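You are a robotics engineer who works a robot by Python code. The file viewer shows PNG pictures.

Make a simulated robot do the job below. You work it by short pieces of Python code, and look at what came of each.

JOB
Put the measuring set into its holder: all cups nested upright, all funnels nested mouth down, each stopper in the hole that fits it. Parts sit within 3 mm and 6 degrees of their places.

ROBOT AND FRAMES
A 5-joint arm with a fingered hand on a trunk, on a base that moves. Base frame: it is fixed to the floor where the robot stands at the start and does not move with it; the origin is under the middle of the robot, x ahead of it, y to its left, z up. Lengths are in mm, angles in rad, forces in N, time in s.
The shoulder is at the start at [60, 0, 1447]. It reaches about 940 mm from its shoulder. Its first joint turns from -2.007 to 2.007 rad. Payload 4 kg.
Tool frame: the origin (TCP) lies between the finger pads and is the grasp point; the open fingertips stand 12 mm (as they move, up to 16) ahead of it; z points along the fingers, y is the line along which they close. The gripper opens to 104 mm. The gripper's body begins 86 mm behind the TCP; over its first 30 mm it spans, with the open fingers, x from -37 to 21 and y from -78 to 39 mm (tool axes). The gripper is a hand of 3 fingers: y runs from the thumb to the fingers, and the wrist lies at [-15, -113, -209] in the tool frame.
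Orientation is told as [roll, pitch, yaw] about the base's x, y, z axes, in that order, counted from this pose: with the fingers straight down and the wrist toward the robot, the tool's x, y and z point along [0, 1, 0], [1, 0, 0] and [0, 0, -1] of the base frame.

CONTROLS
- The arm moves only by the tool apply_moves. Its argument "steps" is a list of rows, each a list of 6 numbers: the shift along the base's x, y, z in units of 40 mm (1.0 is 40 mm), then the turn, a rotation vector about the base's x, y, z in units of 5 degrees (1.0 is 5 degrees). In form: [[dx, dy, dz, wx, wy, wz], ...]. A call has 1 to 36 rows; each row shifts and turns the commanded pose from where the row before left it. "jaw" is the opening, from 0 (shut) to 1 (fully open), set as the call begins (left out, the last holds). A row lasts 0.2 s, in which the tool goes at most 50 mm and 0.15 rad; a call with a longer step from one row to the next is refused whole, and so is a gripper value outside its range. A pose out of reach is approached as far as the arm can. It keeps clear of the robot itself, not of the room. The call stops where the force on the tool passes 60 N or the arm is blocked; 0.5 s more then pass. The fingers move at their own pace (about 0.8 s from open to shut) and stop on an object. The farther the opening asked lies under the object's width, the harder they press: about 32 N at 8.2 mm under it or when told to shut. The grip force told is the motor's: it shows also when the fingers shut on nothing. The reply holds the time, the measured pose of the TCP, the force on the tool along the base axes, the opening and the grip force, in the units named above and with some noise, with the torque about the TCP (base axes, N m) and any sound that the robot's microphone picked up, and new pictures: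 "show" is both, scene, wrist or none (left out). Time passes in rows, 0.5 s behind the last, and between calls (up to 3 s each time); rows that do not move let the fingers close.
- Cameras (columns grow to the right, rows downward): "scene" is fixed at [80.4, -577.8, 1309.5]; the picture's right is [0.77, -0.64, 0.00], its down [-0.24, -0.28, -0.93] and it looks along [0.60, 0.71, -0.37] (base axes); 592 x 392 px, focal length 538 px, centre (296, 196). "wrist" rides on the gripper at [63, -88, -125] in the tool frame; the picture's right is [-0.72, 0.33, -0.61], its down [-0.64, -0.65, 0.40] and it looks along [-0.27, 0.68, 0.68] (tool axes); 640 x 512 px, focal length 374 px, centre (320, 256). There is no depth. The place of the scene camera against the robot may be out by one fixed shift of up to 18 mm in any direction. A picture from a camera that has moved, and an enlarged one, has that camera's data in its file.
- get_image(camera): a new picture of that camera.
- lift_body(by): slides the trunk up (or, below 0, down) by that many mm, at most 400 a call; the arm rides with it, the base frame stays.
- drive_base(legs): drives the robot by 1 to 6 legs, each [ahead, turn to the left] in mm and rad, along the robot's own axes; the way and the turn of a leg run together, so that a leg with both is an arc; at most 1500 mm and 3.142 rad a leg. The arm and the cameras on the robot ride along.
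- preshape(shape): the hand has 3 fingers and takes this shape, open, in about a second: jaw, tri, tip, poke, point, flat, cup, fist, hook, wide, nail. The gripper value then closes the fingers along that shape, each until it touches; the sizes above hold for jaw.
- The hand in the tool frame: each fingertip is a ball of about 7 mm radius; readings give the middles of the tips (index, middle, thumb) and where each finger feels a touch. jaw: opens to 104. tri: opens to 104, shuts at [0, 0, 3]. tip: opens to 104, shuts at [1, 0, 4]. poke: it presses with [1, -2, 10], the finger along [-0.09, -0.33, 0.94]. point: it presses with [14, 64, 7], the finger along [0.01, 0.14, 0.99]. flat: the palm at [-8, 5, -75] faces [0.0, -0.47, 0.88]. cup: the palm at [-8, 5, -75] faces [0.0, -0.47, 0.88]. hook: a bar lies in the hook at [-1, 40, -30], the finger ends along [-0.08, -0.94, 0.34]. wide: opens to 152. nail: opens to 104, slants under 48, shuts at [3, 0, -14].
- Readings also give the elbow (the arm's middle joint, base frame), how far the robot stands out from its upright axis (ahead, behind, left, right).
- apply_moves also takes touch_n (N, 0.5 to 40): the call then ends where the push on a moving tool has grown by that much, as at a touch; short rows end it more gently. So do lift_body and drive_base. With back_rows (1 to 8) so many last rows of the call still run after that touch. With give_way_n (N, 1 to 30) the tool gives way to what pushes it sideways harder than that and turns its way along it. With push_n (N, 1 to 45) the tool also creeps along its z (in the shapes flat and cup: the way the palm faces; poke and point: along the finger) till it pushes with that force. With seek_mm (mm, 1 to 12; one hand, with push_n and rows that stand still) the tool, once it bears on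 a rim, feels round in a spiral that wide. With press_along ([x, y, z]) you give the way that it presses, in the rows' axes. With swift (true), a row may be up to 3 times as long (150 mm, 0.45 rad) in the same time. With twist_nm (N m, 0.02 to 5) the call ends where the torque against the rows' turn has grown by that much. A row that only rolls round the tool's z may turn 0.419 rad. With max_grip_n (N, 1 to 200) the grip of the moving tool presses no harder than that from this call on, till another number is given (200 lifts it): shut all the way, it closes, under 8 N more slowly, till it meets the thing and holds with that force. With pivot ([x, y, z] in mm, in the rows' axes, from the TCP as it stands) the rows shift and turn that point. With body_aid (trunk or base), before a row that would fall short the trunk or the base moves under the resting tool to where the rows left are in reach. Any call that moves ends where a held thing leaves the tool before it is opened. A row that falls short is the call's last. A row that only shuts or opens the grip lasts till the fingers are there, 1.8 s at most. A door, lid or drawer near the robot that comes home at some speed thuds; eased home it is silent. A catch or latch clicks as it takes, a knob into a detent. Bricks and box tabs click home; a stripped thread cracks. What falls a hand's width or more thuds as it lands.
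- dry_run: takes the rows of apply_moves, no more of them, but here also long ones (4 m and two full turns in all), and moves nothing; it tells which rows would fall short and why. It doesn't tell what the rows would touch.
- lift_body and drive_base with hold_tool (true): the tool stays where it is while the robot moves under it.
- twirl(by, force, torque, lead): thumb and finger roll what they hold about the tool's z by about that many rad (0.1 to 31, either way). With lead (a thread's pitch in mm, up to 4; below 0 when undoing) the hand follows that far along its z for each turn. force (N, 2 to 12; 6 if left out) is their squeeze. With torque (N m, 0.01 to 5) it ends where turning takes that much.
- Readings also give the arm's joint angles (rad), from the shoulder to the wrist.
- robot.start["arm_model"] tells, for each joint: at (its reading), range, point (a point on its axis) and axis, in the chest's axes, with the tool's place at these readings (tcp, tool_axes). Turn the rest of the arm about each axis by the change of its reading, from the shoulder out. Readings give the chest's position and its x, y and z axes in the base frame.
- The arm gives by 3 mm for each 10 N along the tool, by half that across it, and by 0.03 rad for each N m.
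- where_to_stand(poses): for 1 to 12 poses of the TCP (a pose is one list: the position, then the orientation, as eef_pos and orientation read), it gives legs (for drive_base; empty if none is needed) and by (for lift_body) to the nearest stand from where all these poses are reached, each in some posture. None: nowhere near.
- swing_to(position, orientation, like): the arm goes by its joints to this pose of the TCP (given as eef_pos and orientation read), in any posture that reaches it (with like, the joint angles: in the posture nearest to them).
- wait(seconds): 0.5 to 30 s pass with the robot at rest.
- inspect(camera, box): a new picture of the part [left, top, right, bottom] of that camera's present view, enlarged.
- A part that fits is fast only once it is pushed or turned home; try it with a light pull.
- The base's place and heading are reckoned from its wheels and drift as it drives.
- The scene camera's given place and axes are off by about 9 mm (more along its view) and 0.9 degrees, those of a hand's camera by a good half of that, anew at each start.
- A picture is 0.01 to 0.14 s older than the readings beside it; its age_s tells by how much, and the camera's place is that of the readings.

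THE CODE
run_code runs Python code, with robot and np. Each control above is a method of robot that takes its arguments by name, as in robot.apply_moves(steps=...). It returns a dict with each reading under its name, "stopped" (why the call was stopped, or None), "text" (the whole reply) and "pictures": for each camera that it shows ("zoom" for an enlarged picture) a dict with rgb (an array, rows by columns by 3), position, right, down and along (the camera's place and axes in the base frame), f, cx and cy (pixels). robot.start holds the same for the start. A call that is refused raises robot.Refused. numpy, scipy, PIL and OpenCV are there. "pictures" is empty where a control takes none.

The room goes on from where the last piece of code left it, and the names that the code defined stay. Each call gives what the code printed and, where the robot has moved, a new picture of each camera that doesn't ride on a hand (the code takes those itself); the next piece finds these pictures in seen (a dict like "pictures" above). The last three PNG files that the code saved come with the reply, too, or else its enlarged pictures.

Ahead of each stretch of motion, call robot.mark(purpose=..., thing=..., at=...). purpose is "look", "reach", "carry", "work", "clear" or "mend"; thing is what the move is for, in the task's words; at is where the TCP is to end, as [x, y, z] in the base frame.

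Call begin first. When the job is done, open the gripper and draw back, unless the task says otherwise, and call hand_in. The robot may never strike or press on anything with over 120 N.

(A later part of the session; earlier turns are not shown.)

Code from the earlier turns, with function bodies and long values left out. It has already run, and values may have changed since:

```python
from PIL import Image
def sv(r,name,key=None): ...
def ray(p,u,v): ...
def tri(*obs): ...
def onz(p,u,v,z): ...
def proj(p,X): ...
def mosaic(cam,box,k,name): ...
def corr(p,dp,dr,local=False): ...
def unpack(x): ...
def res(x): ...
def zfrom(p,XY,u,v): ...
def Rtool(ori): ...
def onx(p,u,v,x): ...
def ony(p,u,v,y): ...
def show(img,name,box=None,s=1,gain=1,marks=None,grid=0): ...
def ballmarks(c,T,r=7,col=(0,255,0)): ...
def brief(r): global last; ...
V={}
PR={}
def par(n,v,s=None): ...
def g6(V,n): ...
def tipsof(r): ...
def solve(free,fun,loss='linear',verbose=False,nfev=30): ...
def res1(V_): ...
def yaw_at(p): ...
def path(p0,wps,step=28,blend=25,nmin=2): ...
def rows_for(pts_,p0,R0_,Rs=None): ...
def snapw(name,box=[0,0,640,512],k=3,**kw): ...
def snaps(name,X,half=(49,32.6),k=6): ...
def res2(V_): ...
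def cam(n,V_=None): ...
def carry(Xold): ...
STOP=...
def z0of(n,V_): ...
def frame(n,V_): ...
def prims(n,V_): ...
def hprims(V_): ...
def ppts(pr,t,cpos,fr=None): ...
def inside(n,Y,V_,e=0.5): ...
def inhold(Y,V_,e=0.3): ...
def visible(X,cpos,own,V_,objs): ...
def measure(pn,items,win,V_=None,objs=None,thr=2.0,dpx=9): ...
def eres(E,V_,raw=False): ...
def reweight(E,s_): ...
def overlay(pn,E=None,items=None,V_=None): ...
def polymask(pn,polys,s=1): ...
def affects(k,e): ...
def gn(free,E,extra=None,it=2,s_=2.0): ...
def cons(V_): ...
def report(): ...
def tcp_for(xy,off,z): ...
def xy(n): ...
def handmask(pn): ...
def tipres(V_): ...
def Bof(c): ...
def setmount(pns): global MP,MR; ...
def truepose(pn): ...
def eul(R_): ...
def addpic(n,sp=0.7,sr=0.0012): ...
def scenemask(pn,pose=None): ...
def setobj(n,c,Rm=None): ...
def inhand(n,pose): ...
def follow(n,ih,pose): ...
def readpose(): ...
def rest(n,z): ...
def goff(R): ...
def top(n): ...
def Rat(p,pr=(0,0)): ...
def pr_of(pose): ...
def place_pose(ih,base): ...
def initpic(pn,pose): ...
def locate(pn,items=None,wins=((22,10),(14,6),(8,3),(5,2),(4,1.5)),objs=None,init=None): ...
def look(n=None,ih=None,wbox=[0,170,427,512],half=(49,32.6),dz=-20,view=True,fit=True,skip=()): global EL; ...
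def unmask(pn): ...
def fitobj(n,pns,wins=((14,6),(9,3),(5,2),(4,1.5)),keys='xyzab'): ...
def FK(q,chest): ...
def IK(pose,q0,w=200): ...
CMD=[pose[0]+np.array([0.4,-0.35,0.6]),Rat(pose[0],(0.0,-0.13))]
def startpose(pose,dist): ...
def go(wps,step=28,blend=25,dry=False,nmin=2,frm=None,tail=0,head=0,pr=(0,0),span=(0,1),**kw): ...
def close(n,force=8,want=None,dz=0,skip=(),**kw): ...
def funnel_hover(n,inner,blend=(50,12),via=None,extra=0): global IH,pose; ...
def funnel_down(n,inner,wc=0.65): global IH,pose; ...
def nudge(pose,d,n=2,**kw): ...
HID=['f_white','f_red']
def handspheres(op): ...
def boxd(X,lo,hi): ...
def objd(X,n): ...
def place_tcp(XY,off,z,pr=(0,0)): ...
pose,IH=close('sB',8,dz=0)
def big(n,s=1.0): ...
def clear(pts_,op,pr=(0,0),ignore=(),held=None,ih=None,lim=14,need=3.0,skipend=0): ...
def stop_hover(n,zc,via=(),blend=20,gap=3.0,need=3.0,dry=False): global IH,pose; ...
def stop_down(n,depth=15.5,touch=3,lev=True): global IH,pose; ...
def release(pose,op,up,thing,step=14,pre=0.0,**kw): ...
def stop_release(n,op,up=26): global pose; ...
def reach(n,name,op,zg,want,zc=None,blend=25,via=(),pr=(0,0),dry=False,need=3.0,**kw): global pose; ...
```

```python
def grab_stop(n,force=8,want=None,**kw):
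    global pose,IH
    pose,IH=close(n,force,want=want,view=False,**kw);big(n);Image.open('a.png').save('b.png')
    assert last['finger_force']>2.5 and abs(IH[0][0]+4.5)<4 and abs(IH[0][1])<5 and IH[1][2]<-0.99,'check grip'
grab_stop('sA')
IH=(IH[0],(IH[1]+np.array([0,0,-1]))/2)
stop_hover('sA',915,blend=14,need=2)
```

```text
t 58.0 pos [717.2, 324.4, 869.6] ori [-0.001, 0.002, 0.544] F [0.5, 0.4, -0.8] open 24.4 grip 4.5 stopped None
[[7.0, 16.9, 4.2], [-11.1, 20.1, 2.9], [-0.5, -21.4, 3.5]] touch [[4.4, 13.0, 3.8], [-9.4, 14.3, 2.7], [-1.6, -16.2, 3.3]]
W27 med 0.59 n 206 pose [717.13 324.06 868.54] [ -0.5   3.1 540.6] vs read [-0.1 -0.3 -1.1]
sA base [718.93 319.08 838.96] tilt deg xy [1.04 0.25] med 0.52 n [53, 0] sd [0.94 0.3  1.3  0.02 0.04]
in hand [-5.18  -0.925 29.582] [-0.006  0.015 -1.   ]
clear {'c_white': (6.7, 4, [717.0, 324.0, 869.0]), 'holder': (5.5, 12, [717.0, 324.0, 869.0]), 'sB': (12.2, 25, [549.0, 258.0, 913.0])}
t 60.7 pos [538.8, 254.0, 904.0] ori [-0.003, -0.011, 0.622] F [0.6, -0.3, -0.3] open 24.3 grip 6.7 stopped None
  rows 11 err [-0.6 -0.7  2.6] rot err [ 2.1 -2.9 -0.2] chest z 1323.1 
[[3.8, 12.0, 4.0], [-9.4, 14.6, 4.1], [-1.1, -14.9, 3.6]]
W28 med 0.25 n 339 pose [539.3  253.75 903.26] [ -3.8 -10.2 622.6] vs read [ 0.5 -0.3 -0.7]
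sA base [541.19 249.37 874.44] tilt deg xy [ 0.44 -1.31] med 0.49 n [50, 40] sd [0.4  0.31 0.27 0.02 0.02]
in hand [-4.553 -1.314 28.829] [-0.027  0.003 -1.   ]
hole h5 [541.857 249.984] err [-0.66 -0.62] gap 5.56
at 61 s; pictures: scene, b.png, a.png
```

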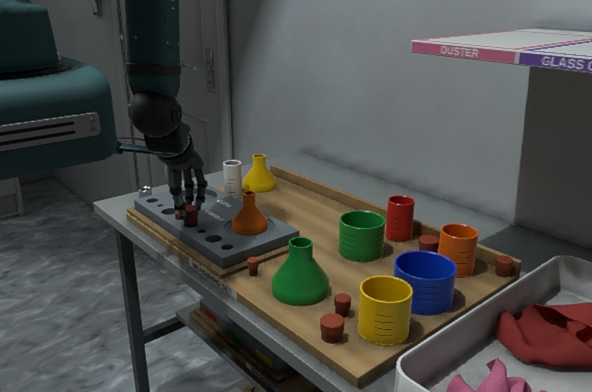

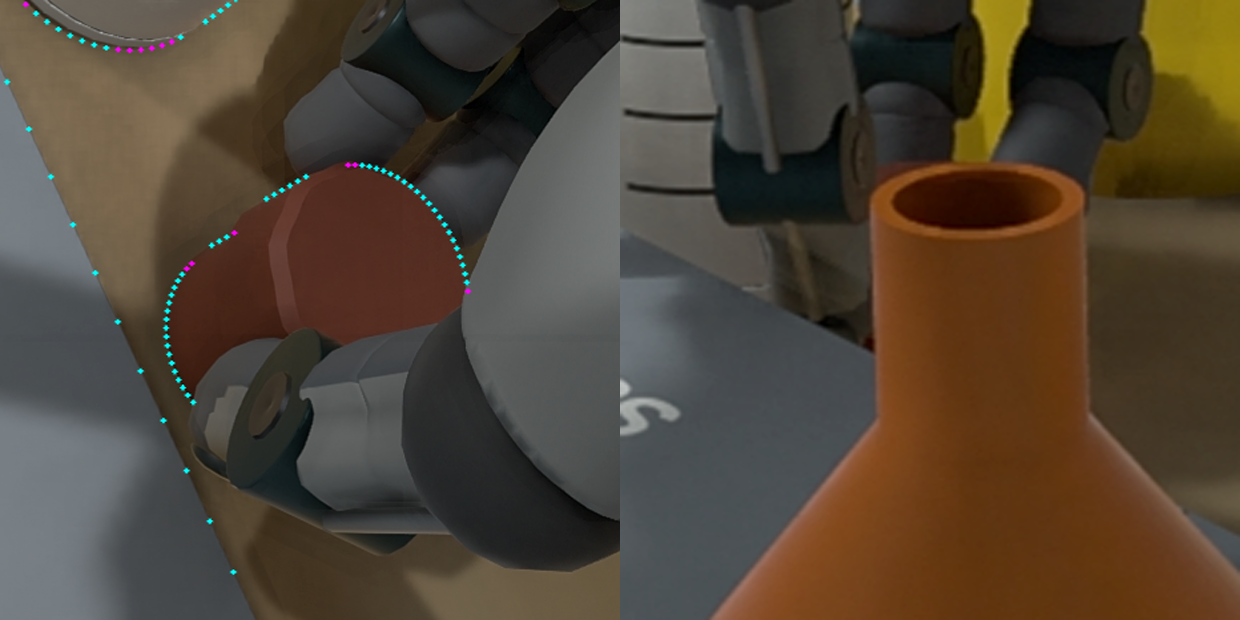

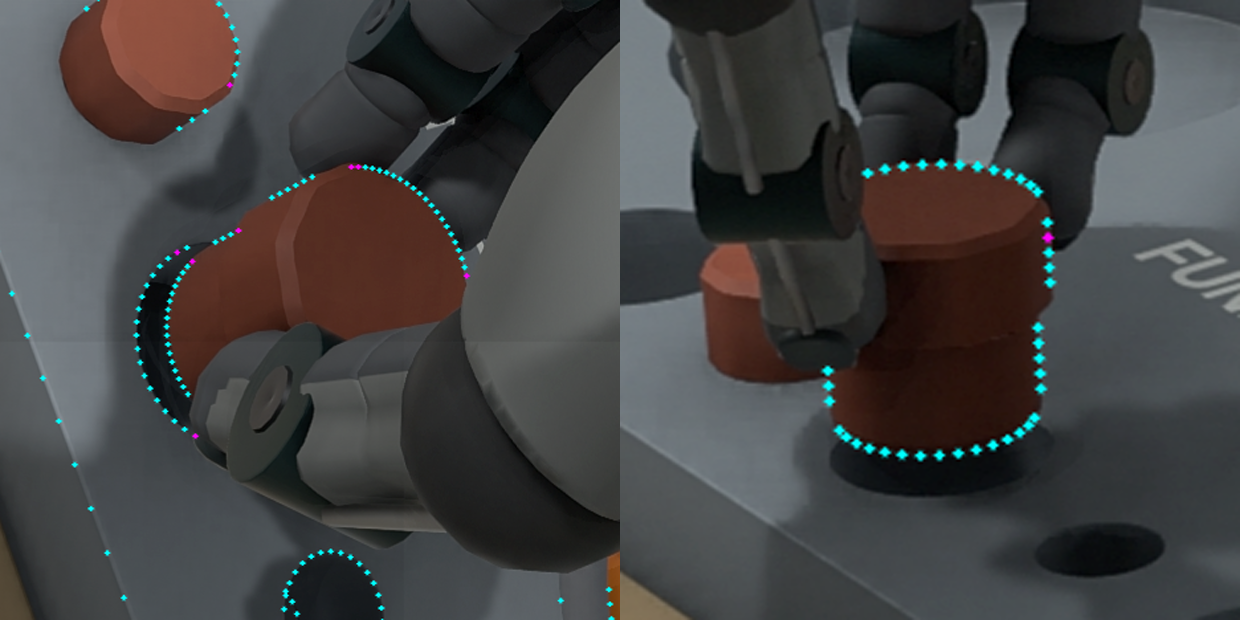

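```python
for op in(26,40): clear([pose[0]+[0.66,0.62,-21]],op,ignore=['holder','sA'],need=1)
stop_down('sA',lev=False)
```

```text
clear {'sB': (3.5, 0, [540.0, 254.0, 882.0])}
clear {'sB': (3.6, 0, [540.0, 254.0, 882.0])}
t 63.1 pos [540.6, 254.3, 881.9] ori [-0.005, -0.01, 0.622] F [-0.6, 0.8, 0.8] open 22.6 grip 8.2 stopped stopped in row 8: the force on the tool changed by as much as was asked; the commanded pose now lies on the row's line, as far along as the tool got
t: 63.1
eef_pos: [540.6, 254.3, 881.9]
orientation: [-0.005, -0.01, 0.622]
contact_force: [-0.6, 0.8, 0.8]
ft_torque: [-0.03, 0.07, -0.04]
opening: 22.6
finger_force: 8.2
shape: jaw
fingertips: [[5.9, 15.8, 3.9], [-10.9, 19.1, 4.4], [-0.5, -21.4, 3.5]]
touch: [[3.8, 11.8, 3.8], [-9.1, 14.5, 4.1], [-1.1, -16.2, 4.9]]
joint angles: [-0.618, 1.091, 0.0, 2.203, 0.0, -0.805, -0.007]
elbow: [467.7, 183.
  rows 8 err [ 0.6 -0.1 -0.3] rot err [-0.5 -2.   0.6] chest z 1323.0 
[[3.8, 11.8, 3.8], [-9.1, 14.5, 4.1], [-1.1, -16.2, 4.9]]
W29 med 0.26 n 259 pose [540.24 254.32 882.43] [ -4.4  -8.6 622.2] vs read [-0.4  0.   0.5]
sA base [542.25 250.38 853.46] tilt deg xy [ 0.09 -2.87] med 0.48 n [30, 16] sd [1.1  0.53 0.49 0.02 0.05]
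in hand [-4.239 -0.918 28.99 ] [-0.046 -0.019 -0.999]
hole h5 err [0.39 0.4 ] depth 15.42
at 63 s; pictures: scene, a.png
```

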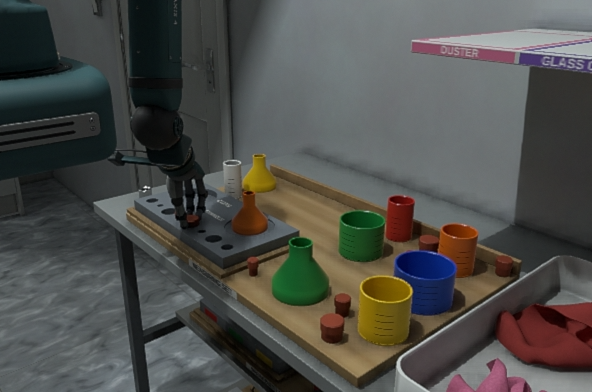

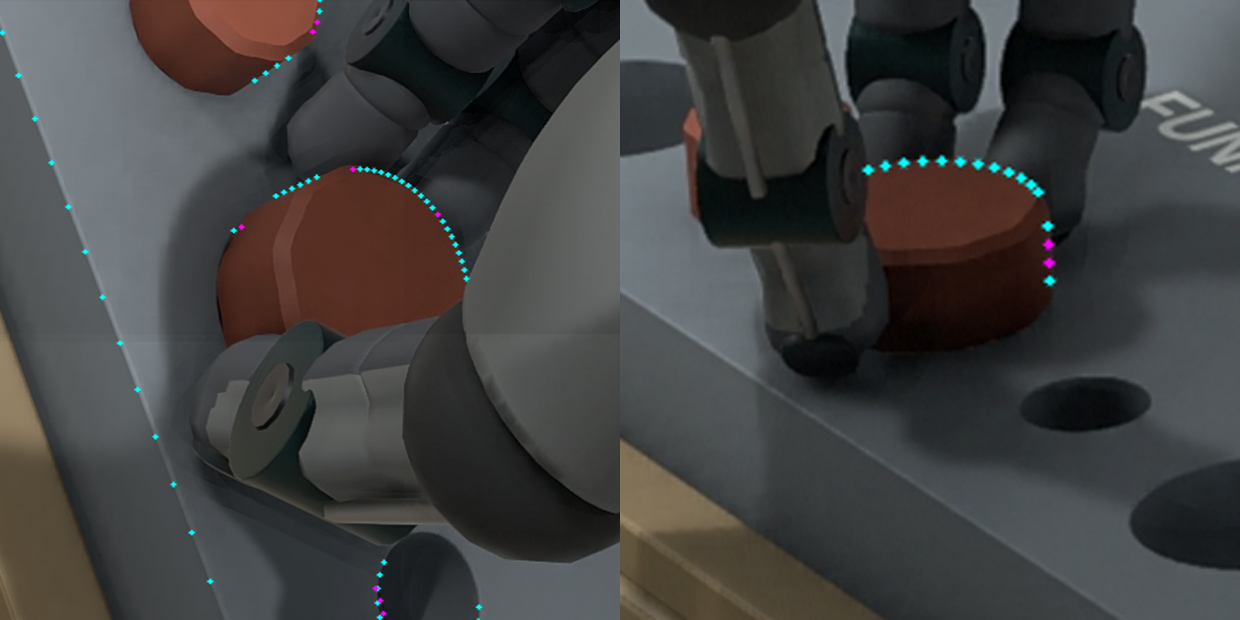

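```python
stop_release('sA',40);Image.open('a.png').save('b.png')
reach('sC','15 mm stopper',33,top('sC')-0.3,(-4.9,-0.5),blend=18)
```

```text
t 65.1 pos [539.2, 253.6, 909.0] ori [-0.005, -0.01, 0.622] F [1.2, 0.6, 0.1] open 39.4 grip 0.0 stopped None
W30 med 0.25 n 322 pose [540.2  254.13 909.31] [ -5.   -9.3 622. ] vs read [1.  0.5 0.3]
sA base [542.26 249.47 853.24] tilt deg xy [ 0.06 -0.24] med 0.5 n [32, 27] sd [0.45 0.42 0.28 0.02 0.02]
in hand [-4.704 -1.557 56.086] [-0.009  0.008 -1.   ]
hole h5 err [ 0.4  -0.51] depth 15.63 top 882.73
clear {'sA': (13.7, 1, [541.0, 233.0, 909.0]), 'holder': (13.5, 0, [550.0, 68.0, 872.0])}
own 20.5
t 67.7 pos [549.7, 68.2, 872.1] ori [0.003, 0.001, 0.15] F [0.5, 0.7, 1.1] open 33.0 grip 0.1 stopped None
  rows 11 err [-0.4  0.2  3.6] rot err [2.8 1.4 0.1] chest z 1323.1 
W31 med 0.25 n 241 pose [550.28  68.38 871.67] [  2.4   2.3 150.4] vs read [ 0.6  0.2 -0.4]
off [-5.25 -0.69  6.66] want (-4.9, -0.5)
at 68 s; pictures: scene, b.png, a.png
```

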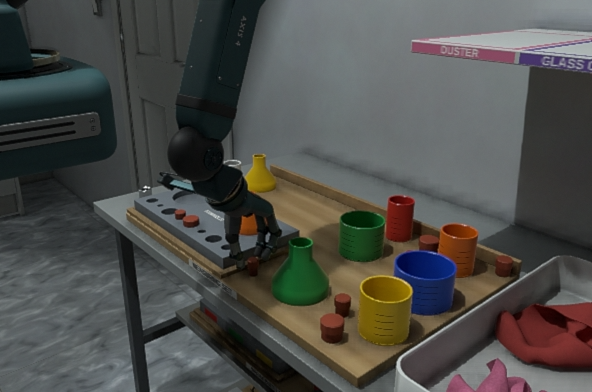

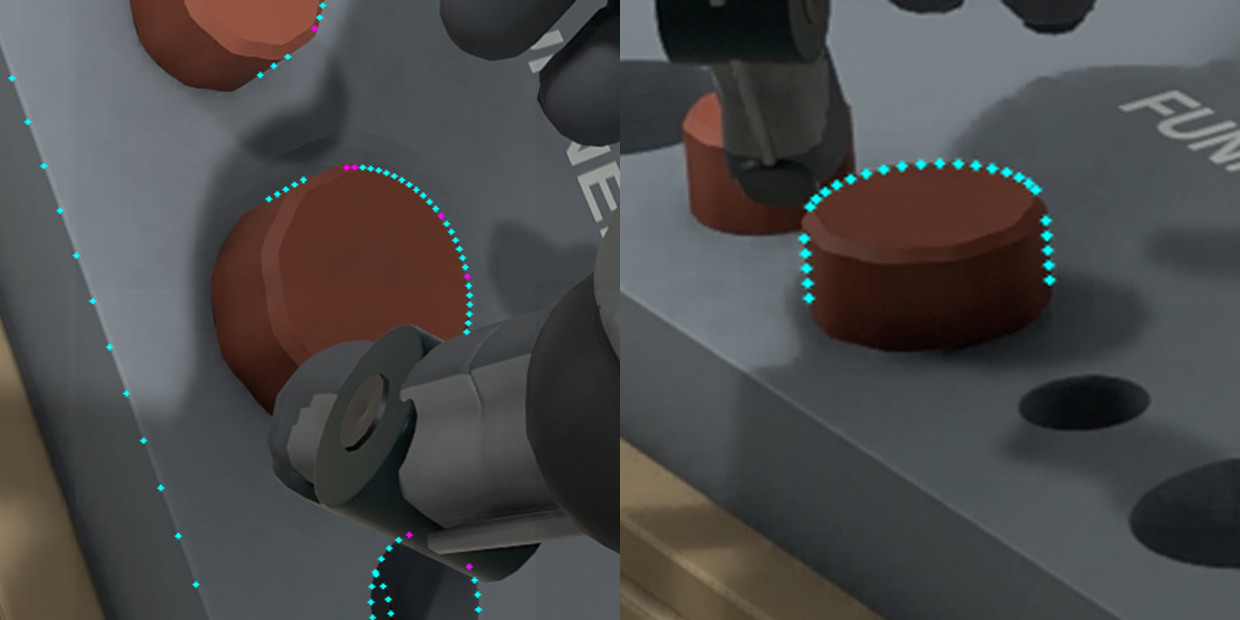

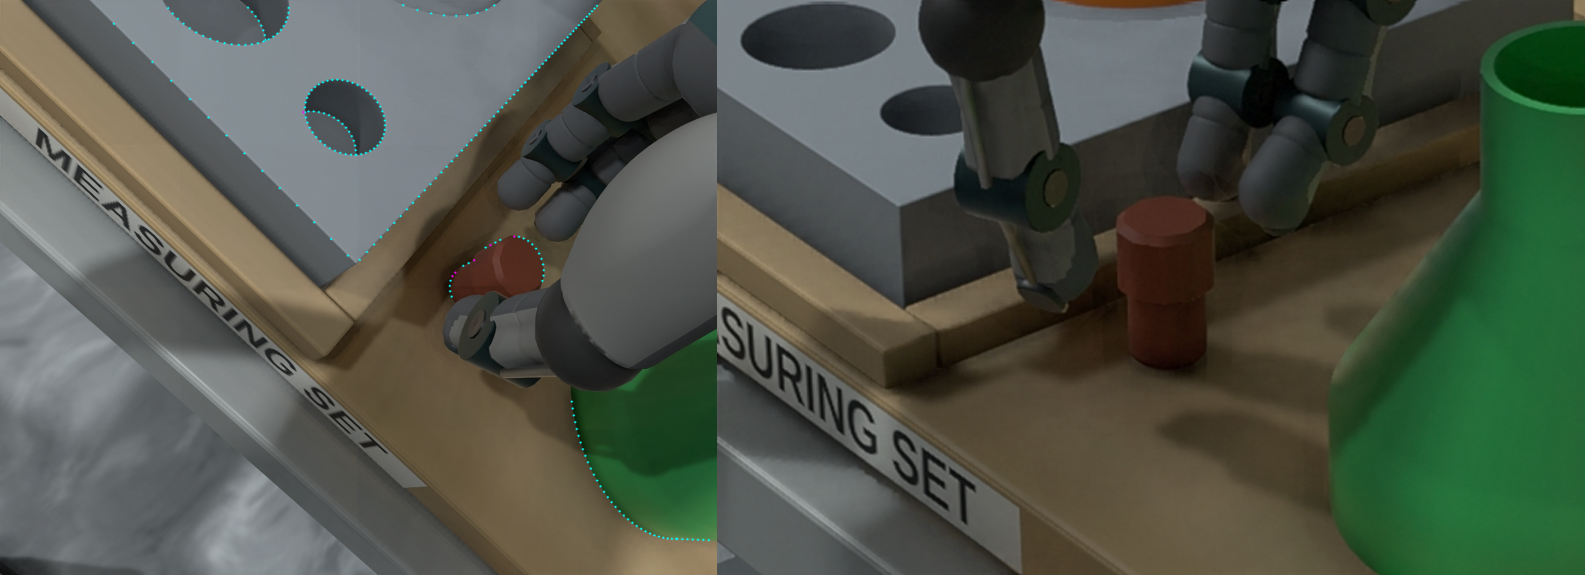

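```python
def close(n,force=8,want=None,zg=None,skip=(),**kw):
    zt=pose[0][2] if zg is None else zg
    off=pose[1].T@(np.r_[xy(n),pose[0][2]-3.5]-pose[0]);d=np.zeros(3)
    if want is not None: d=pose[1]@np.r_[off[:2]-np.array(want[:2]),0]
    d[2]=zt-pose[0][2]
    if np.linalg.norm(d)>1.0: r=go([pose[0]+d],step=100,nmin=1,frm=pose,pr=None,tail=3,jaw=0,max_grip_n=force)
    else: d*=0;r=brief(robot.apply_moves(steps=[[0]*6],jaw=0,max_grip_n=force))
    print(r['fingertips'],'touch',r.get('touch'))
    setobj(n,[*xy(n),z0of(n,V)+0.2]);ih=inhand(n,(pose[0]+d,pose[1]))
    p_=look(n,ih,skip=list(skip)+HID,**kw);return p_,inhand(n,p_)
grab_stop('sC',want=(-5.1,-0.7),zg=top('sC')-0.5)
```

```text
t 69.0 pos [550.2, 68.2, 868.6] ori [0.003, 0.001, 0.15] F [-0.5, 1.0, 0.9] open 11.5 grip 3.5 stopped None
  rows 4 err [-0.1 -0.   0.3] rot err [2.5 0.2 0.4] chest z 1323.1 
[[5.8, 8.1, 5.4], [-10.9, 14.1, 3.6], [0.0, -17.1, 3.3]] touch [[2.8, 3.4, 5.2], None, [-2.2, -10.7, 3.3]]
W32 med 0.25 n 207 pose [550.48  68.49 868.78] [  2.6   2.6 150.9] vs read [0.3 0.3 0.2]
sC base [548.97  62.54 839.44] tilt deg xy [-1.01  0.25] med 0.44 n [29, 34] sd [0.34 0.27 0.24 0.02 0.02]
in hand [-5.725 -2.301 29.331] [ 0.01  -0.019 -1.   ]
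at 69 s; pictures: scene, a.png, b.png
```

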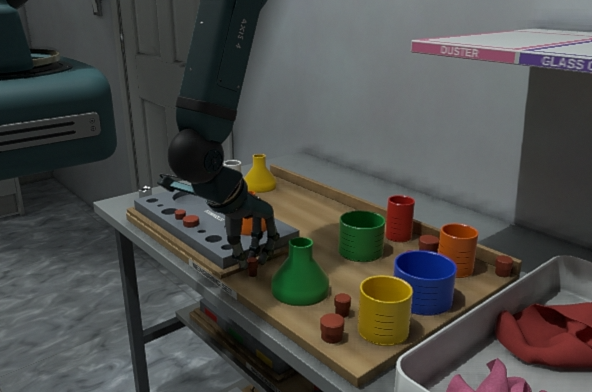

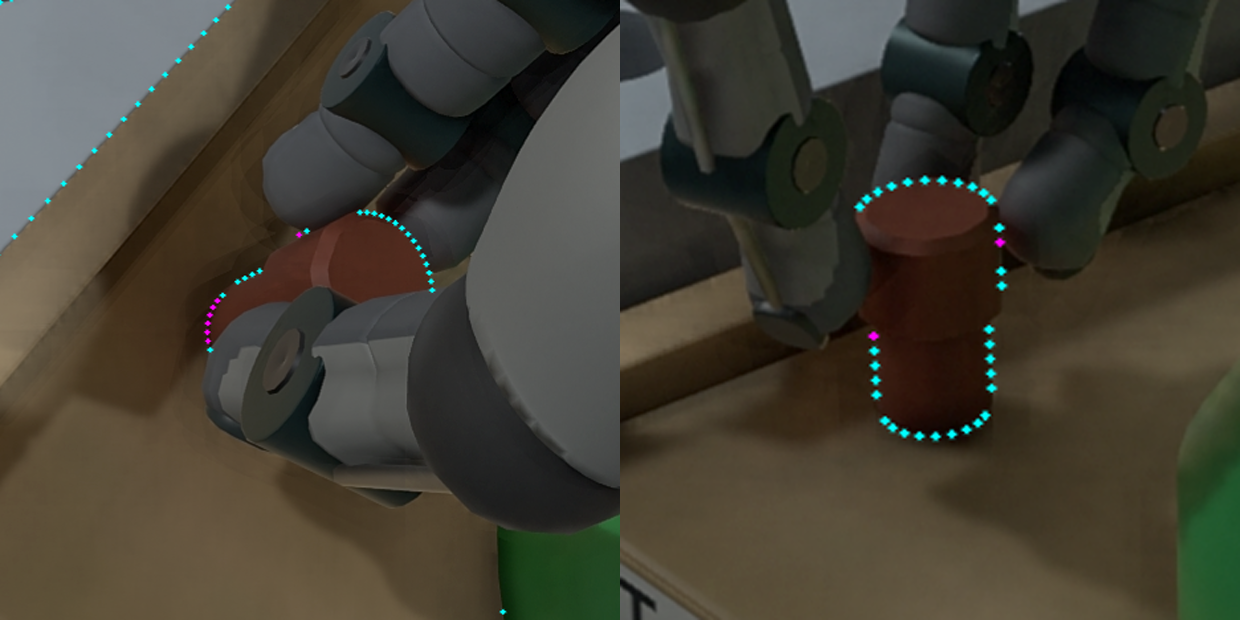

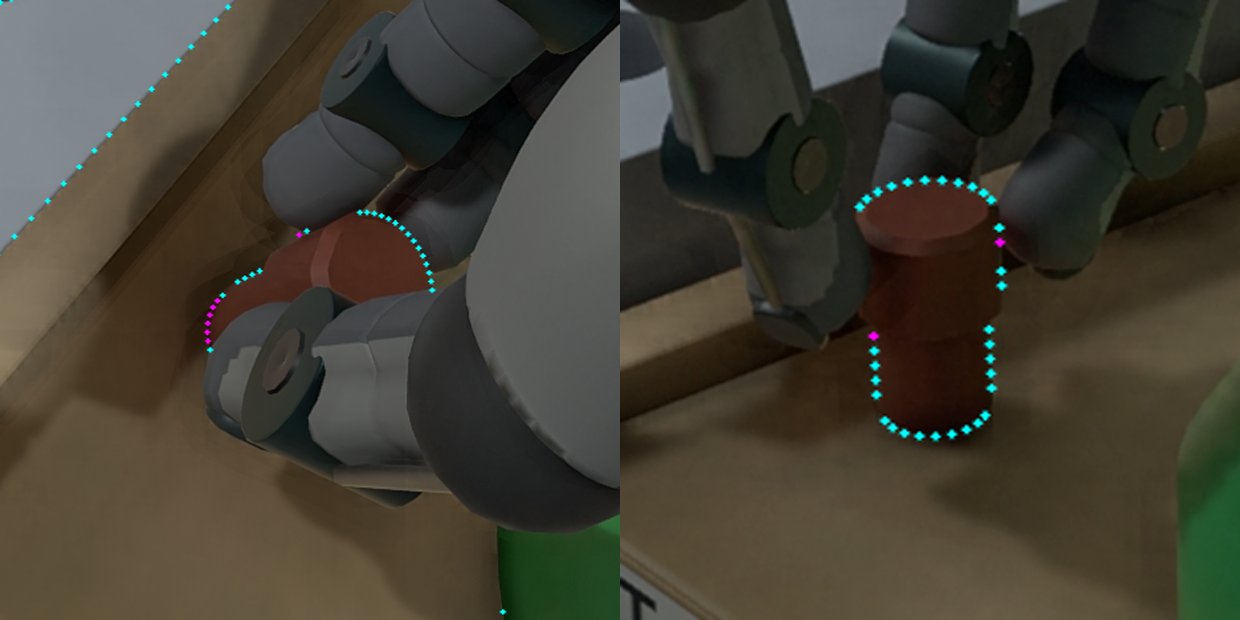

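```python
IH=(IH[0]+[0,0.7,0],(IH[1]+np.array([0,0,-1]))/2)
stop_hover('sC',912,blend=14,need=2)
print(last['fingertips'])
for op in(13,24): clear([pose[0]+[0,0,-19]],op,ignore=['holder','sC'],need=-5)
```

```text
clear {'holder': (12.3, 24, [541.0, 212.0, 910.0])}
t 71.5 pos [540.0, 215.9, 902.7] ori [0.004, 0.01, 0.532] F [-0.1, 0.4, -0.7] open 11.3 grip 5.7 stopped None
  rows 10 err [-0.7 -1.1  1.5] rot err [-0.8 -0.1  0.9] chest z 1323.1 
[[1.8, 5.3, 4.4], [-8.7, 7.7, 4.0], [-1.8, -8.2, 3.5]]
W33 med 0.25 n 272 pose [540.36 216.01 902.25] [  4.1  10.7 531.2] vs read [ 0.4  0.1 -0.5]
sC base [541.17 210.86 873.3 ] tilt deg xy [ 2.42 -2.73] med 0.5 n [33, 31] sd [0.37 0.26 0.27 0.01 0.02]
in hand [-4.974 -1.608 28.945] [-0.058  0.002 -0.998]
hole h6 [541.922 211.216] err [-0.75 -0.36] gap 4.43
[[6.1, 8.0, 4.0], [-10.8, 13.5, 3.7], [-0.2, -15.0, 3.1]]
clear {'sA': (-0.8, 0, [540.0, 216.0, 883.0])}
clear {'sA': (-1.4, 0, [540.0, 216.0, 883.0])}
at 71 s; pictures: scene, a.png
```

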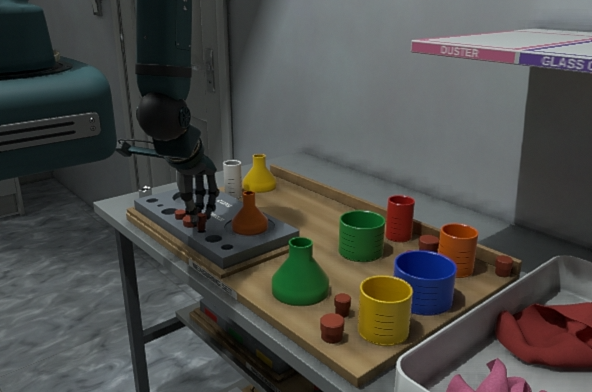

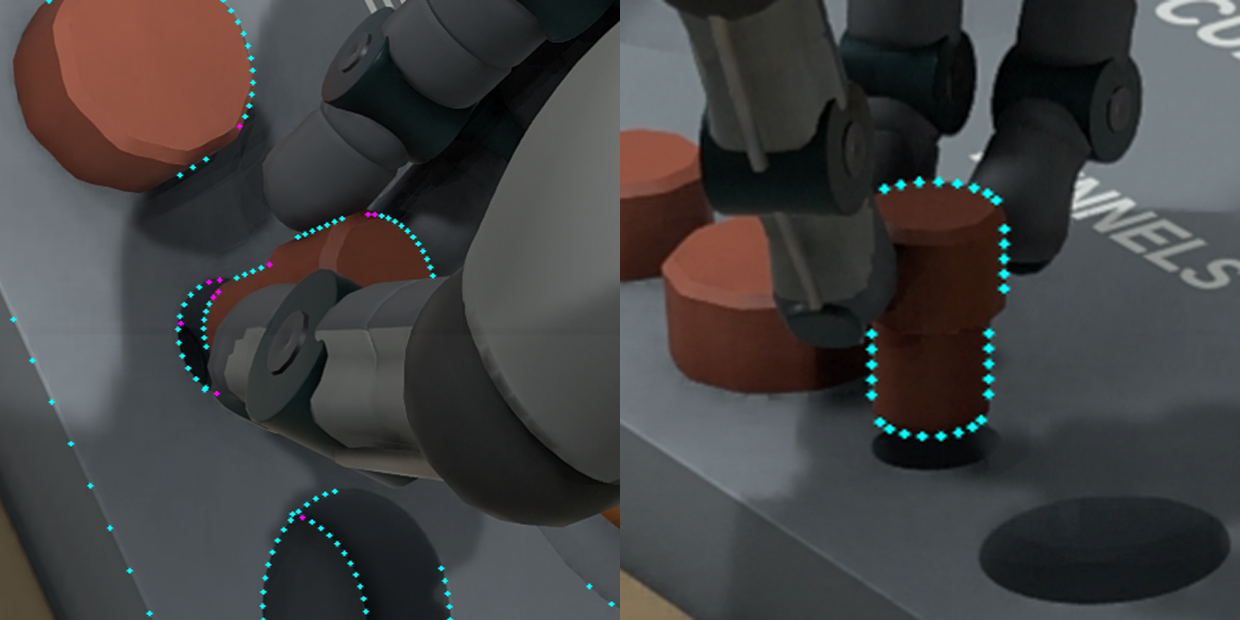

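```python
V['sC.x']+=0.15;V['sC.y']-=0.2
stop_down('sC',depth=14,touch=2.5,lev=False)
```

```text
t 73.8 pos [540.6, 216.6, 886.2] ori [0.005, 0.009, 0.53] F [-2.0, 0.8, 0.3] open 11.2 grip 7.2 stopped stopped in row 8: the force on the tool changed by as much as was asked; the commanded pose now lies on the row's line, as far along as the tool got
t: 73.8
eef_pos: [540.6, 216.6, 886.2]
orientation: [0.005, 0.009, 0.53]
contact_force: [-2.0, 0.8, 0.3]
ft_torque: [-0.02, -0.01, -0.01]
opening: 11.2
finger_force: 7.2
shape: jaw
fingertips: [[6.1, 8.0, 4.0], [-10.8, 13.5, 3.7], [-0.2, -15.0, 3.1]]
touch: [[2.4, 5.7, 4.3], [-10.5, 8.2, 3.9], [-1.6, -9.0, 2.7]]
joint angles: [-0.536, 1.077, 0.0, 2.26, 0.0, -0.831, 0.005]
elbow: [481.5, 160.6, 145
  rows 8 err [-0.4  0.   2.4] rot err [ 1.  -0.4 -0.5] chest z 1323.0 
[[2.4, 5.7, 4.3], [-10.5, 8.2, 3.9], [-1.6, -9.0, 2.7]]
W34 med 0.27 n 211 pose [541.15 215.87 885.83] [  3.4   9.9 530. ] vs read [ 0.6 -0.7 -0.4]
sC base [541.21 210.74 857.23] tilt deg xy [ 4.11 -2.92] med 0.73 n [23, 16] sd [1.05 0.4  0.34 0.02 0.05]
in hand [-4.559 -2.258 28.611] [-0.077  0.026 -0.997]
hole h6 err [-0.71 -0.48] depth 11.64
at 74 s; pictures: scene, a.png
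```

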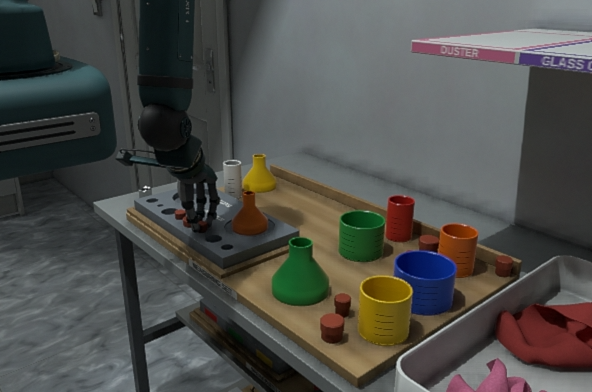

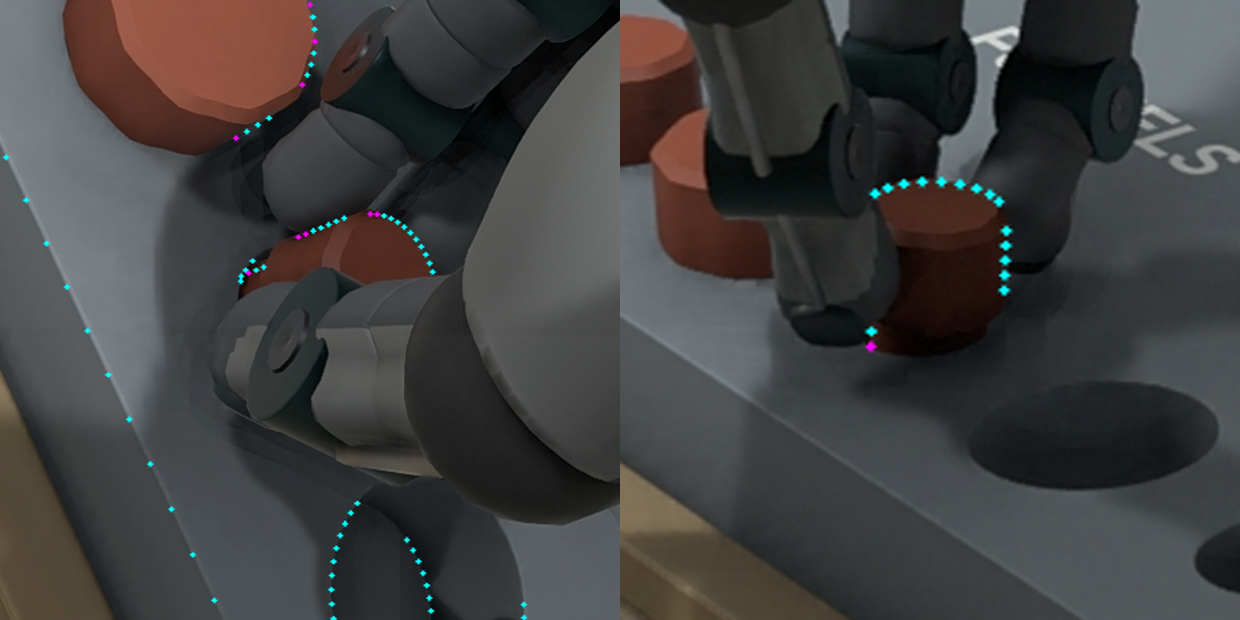

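```python
stop_release('sC',25,up=24)
```

```text
t 75.6 pos [541.8, 215.2, 910.1] ori [0.005, 0.009, 0.53] F [0.4, -0.6, 0.6] open 25.4 grip 0.0 stopped None
W35 med 0.25 n 276 pose [541.12 215.98 909.35] [  4.4  10.4 530.5] vs read [-0.7  0.8 -0.8]
sC base [542.16 210.66 853.29] tilt deg xy [-0.04  0.06] med 0.43 n [16, 20] sd [0.5  0.47 0.32 0.02 0.02]
in hand [-5.362 -1.212 56.049] [ 0.006 -0.01  -1.   ]
hole h6 err [ 0.24 -0.56] depth 15.58 top 882.8
at 76 s; pictures: scene, a.png
```

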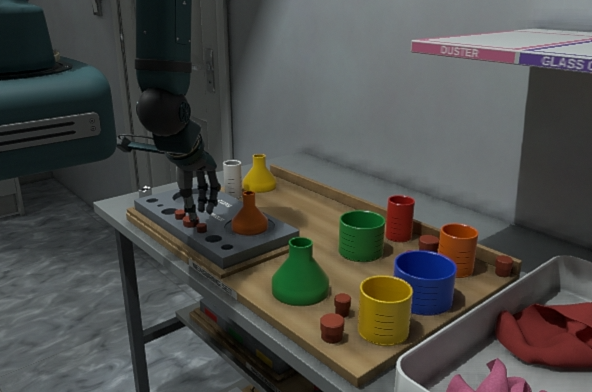

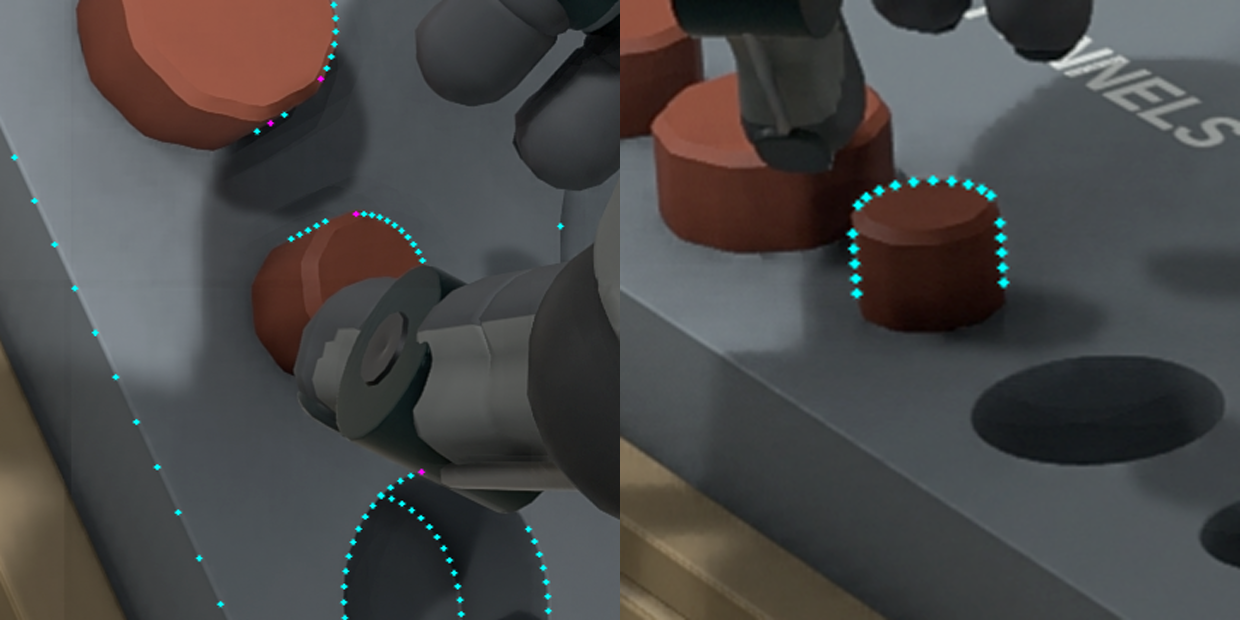

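```python
reach('sF','33 mm stopper',48,top('sF')-1.0,(-4.2,-0.5),zc=935,via=[[545,205,960],[700,60,960]],blend=30,dry=True,need=-20)
```

```text
clear {'f_orange': (10.8, 7, [580.0, 173.0, 960.0]), 'rail': (9.9, 0, [841.0, -74.0, 868.0])}
own 38.5
every row is in reach
fingertips at the last pose, as now bent (base frame): [[861.0, -72.0, 863.0], [858.0, -88.0, 863.0], [819.0, -72.0, 864.0]]
at 76 s; pictures: scene
```

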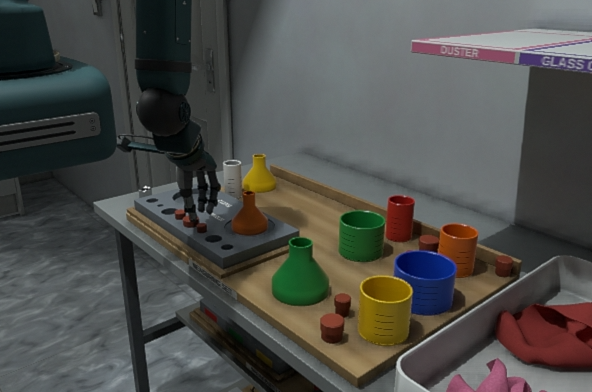

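```python
reach('sF','33 mm stopper',48,top('sF')-1.5,(-4.2,-0.5),zc=935,via=[[545,205,960],[700,60,960]],blend=30,step=34)
```

```text
clear {'f_orange': (10.8, 7, [580.0, 173.0, 960.0]), 'rail': (9.9, 0, [841.0, -74.0, 867.0])}
own 38.1
t 79.6 pos [841.5, -73.4, 865.5] ori [-0.002, 0.0, -0.139] F [-0.7, 0.0, -0.4] open 45.8 grip 0.0 stopped None
  rows 18 err [ 0.9  0.8 -1.8] rot err [-2.   0.3  3.5] chest z 1323.1 
W36 med 0.85 n 271 pose [841.7  -73.26 864.89] [  -2.7    0.2 -136.7] vs read [ 0.2  0.1 -0.6]
off [-5.28 -1.5   1.13] want (-4.2, -0.5)
at 80 s; pictures: scene, a.png
```

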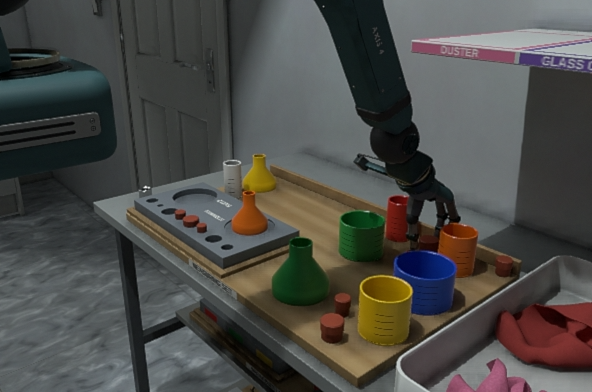

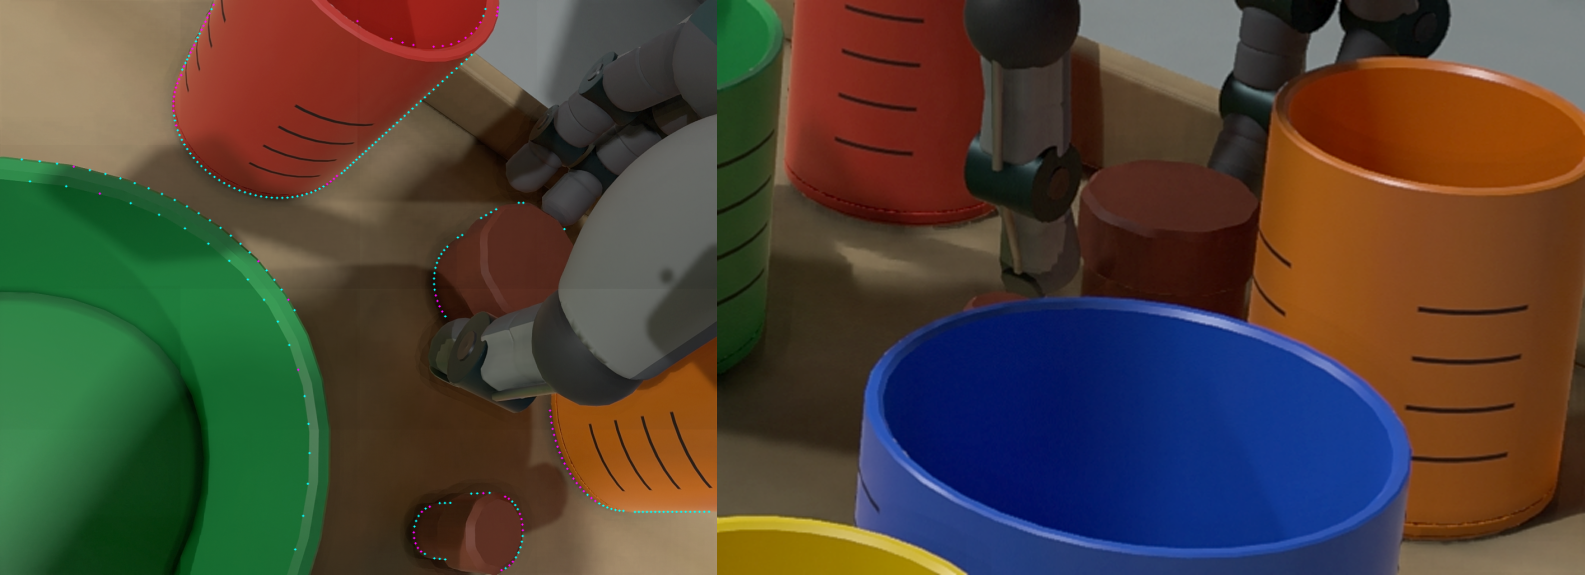

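```python
grab_stop('sF',want=(-4.4,-0.9),zg=top('sF')-1.0)
IH=(IH[0],(IH[1]+np.array([0,0,-1]))/2)
stop_hover('sF',928,via=[[790,-45,966],[660,160,982],[546,336,950]],blend=[22,40,60,25,10],need=3,dry=True)
```

```text
t 80.8 pos [840.4, -73.4, 866.5] ori [0.002, 0.0, -0.144] F [0.1, -0.3, -0.6] open 30.0 grip 5.5 stopped None
  rows 4 err [-0.6  0.7 -1.3] rot err [ 3.4 -0.5 -3.9] chest z 1323.0 
[[5.3, 20.6, 4.7], [-10.6, 22.5, 4.2], [0.6, -24.5, 2.2]] touch [[3.3, 15.7, 3.7], [-9.0, 17.3, 4.2], [-0.8, -17.7, 3.3]]
W37 med 0.86 n 252 pose [840.73 -73.94 865.64] [   1.4    0.3 -142.7] vs read [ 0.3 -0.5 -0.9]
sF base [839.45 -78.67 839.33] tilt deg xy [-2.11  1.92] med 0.76 n [54, 22] sd [0.52 0.31 0.3  0.02 0.03]
in hand [-4.903 -0.587 26.308] [ 0.029 -0.042 -0.999]
clear {'rail': (12.5, 2, [841.0, -74.0, 866.0]), 'f_orange': (11.1, 34, [630.0, 207.0, 973.0])}
every row is in reach
fingertips at the last pose, as now bent (base frame): [[551.0, 355.0, 894.0], [563.0, 344.0, 893.0], [522.0, 321.0, 895.0]]
at 81 s; pictures: scene, a.png, b.png
```

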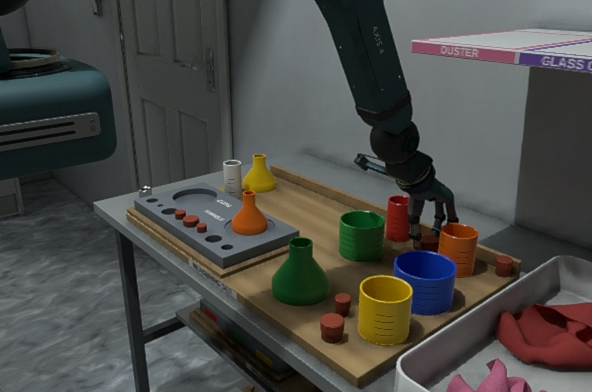

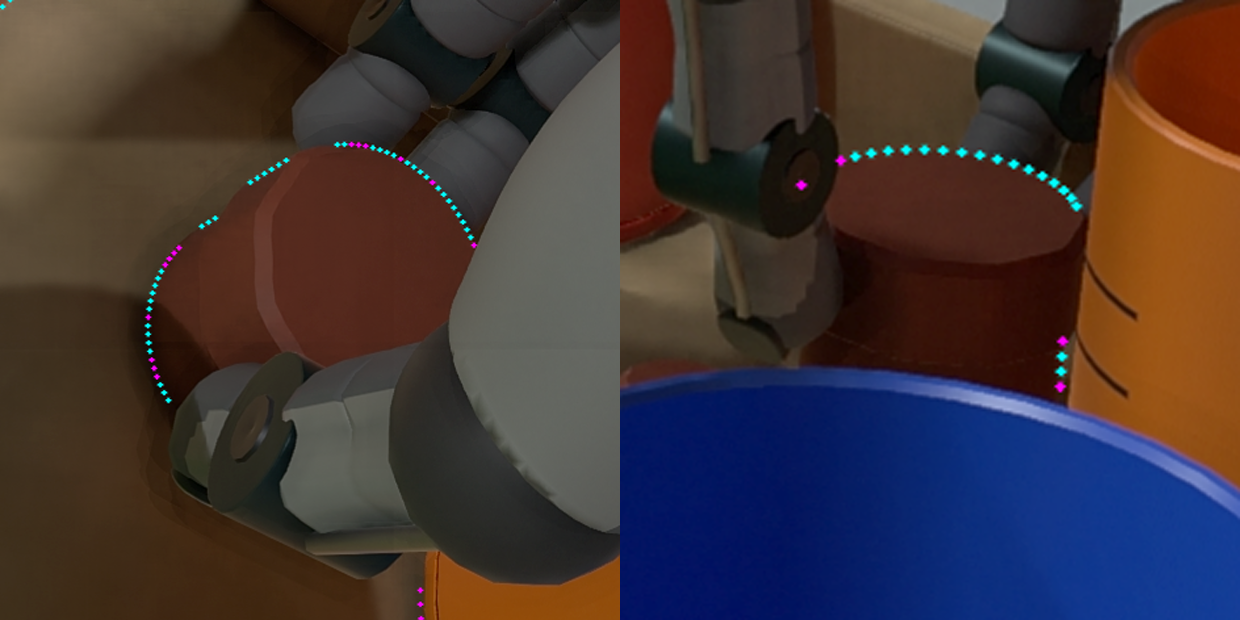

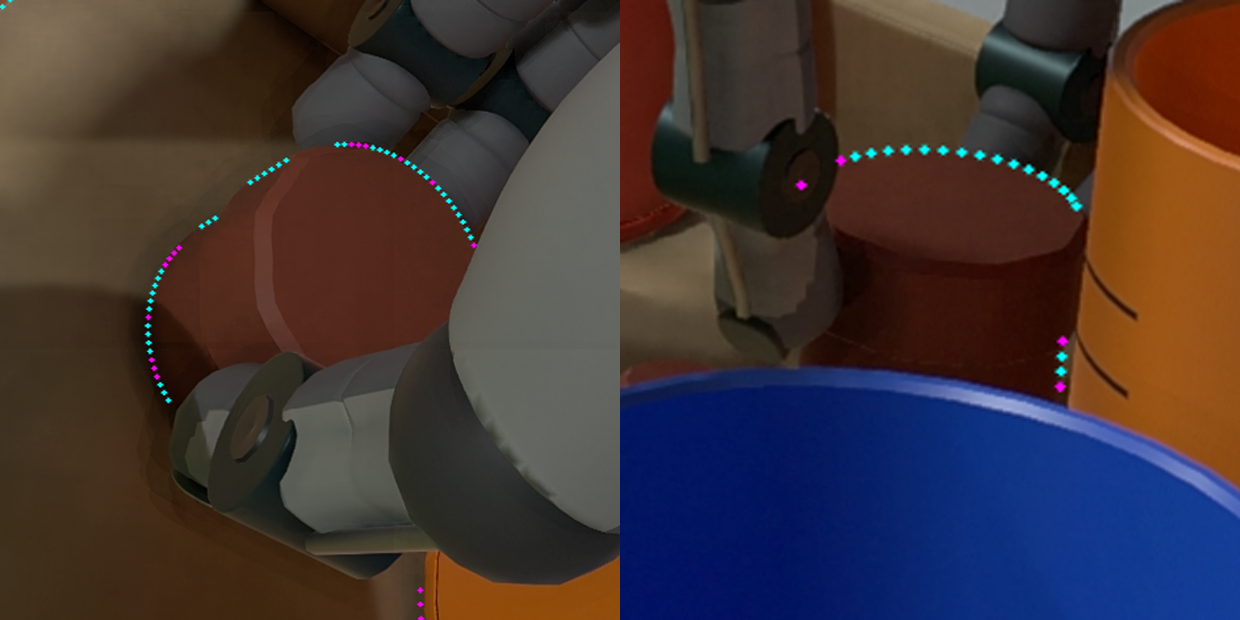

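```python
def stop_hover(n,zc,via=(),blend=20,gap=3.0,need=3.0,dry=False,zend=None,step=30,start=True):
    global pose,IH
    h=STOP[n][1];t,pr=place_pose(IH,[*xy(h),V['ZH']+gap]);p=pose[0]
    wps=[[p[0],p[1],zc]]+[np.array(v,float) for v in via]+[[t[0],t[1],max(t[2]+14,zend or zc)],t]
    clear(np.vstack([p,path(p,wps,step,blend)])[0 if start else 2:],2*V[n+'.R'],(0,0),held=n,ih=IH,skipend=8,need=need)
    if dry: go(wps,blend=blend,frm=pose,pr=pr,dry=True,step=step);return
    robot.mark(purpose='carry',thing=f'{STOP[n][0]} mm stopper',at=(t-[0,0,16+gap]).round(0).tolist())
    r=go(wps,blend=blend,frm=pose,pr=pr,span=(0.15,0.85),step=step);print(r.get('touch'))
    pose=look(n,IH,dz=-15,skip=HID,view=False);big(n);c,Rm=frame(n,V);print('hole',h,xy(h),'err',(c[:2]-xy(h)).round(2),'gap',round(c[2]-V['ZH'],2))
IH=(np.array([-4.6,-1.0,26.4]),np.array([0,0,-1.]))
stop_hover('sF',928,via=[[790,-45,966],[640,190,984]],zend=935,blend=[22,40,50,22],step=34)
```

```text
clear {'rail': (12.5, 2, [841.0, -74.0, 866.0]), 'holder': (12.5, 24, [539.0, 338.0, 908.0])}
t 85.5 pos [539.4, 336.3, 897.8] ori [-0.001, 0.004, 0.758] F [0.6, 0.4, -1.3] open 29.3 grip 5.2 stopped None
  rows 21 err [ 0.  -1.3 -0.5] rot err [-3.5  2.2 -4. ] chest z 1323.1 
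[[4.1, 15.9, 3.9], [-9.2, 18.1, 3.7], [-0.9, -17.5, 3.2]]
W38 med 0.25 n 236 pose [540.16 336.49 898.24] [ -0.1   3.6 758.6] vs read [0.8 0.2 0.4]
sF base [542.61 332.52 871.64] tilt deg xy [0.66 0.42] med 0.67 n [53, 34] sd [0.47 0.35 0.36 0.02 0.03]
in hand [-4.561 -0.855 26.602] [-0.003  0.01  -1.   ]
hole h3 [541.831 333.566] err [ 0.78 -1.04] gap 2.77
at 85 s; pictures: scene, a.png
```

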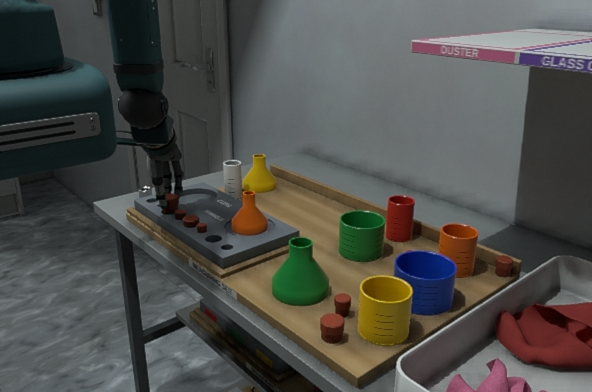

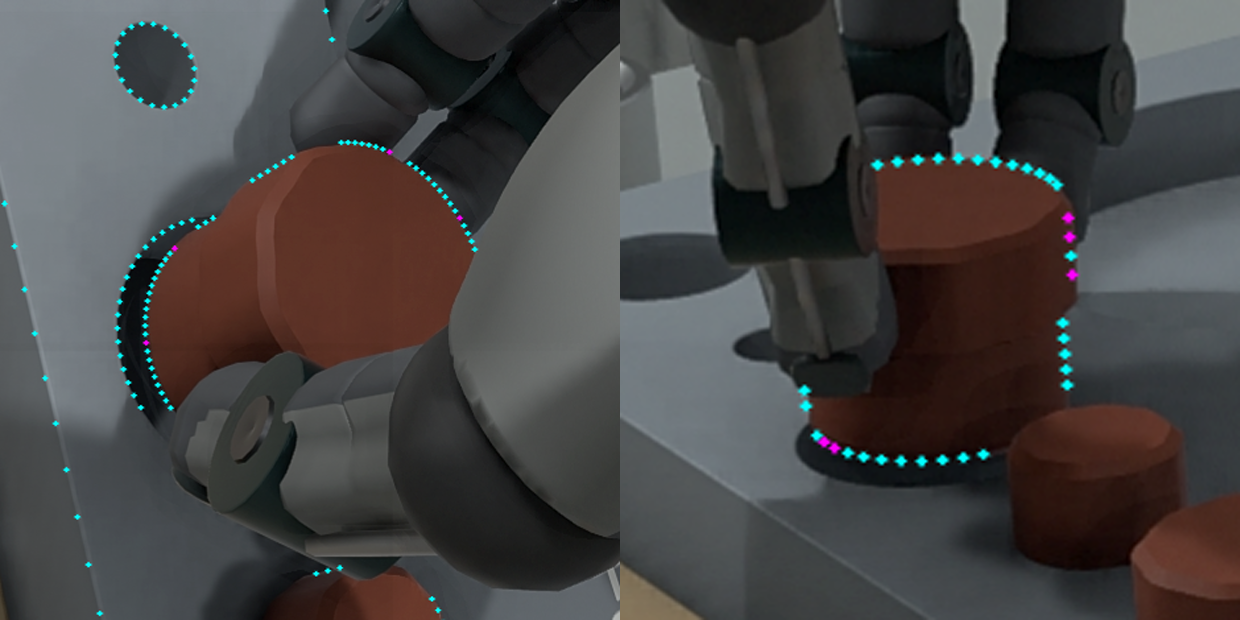

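```python
stop_down('sF',depth=13.0,touch=3,lev=False)
```

```text
t 87.2 pos [539.4, 338.7, 881.7] ori [0.001, 0.002, 0.761] F [0.2, -1.6, 1.1] open 29.6 grip 5.3 stopped None
  rows 7 err [ 0.   1.2 -0.8] rot err [ 0.2  1.2 -0.9] chest z 1323.1 
[[4.2, 15.6, 3.7], [-9.0, 17.4, 6.0], [-0.9, -17.9, 3.7]]
W39 med 0.26 n 184 pose [539.59 337.88 882.05] [  1.2   2.2 759.8] vs read [ 0.2 -0.8  0.4]
sF base [541.63 333.85 855.82] tilt deg xy [0.34 0.05] med 0.47 n [30, 16] sd [1.11 0.91 0.77 0.04 0.04]
in hand [-4.358 -1.243 26.229] [-0.002  0.003 -1.   ]
hole h3 err [-0.21  0.29] depth 13.05
at 87 s; pictures: scene, a.png
```

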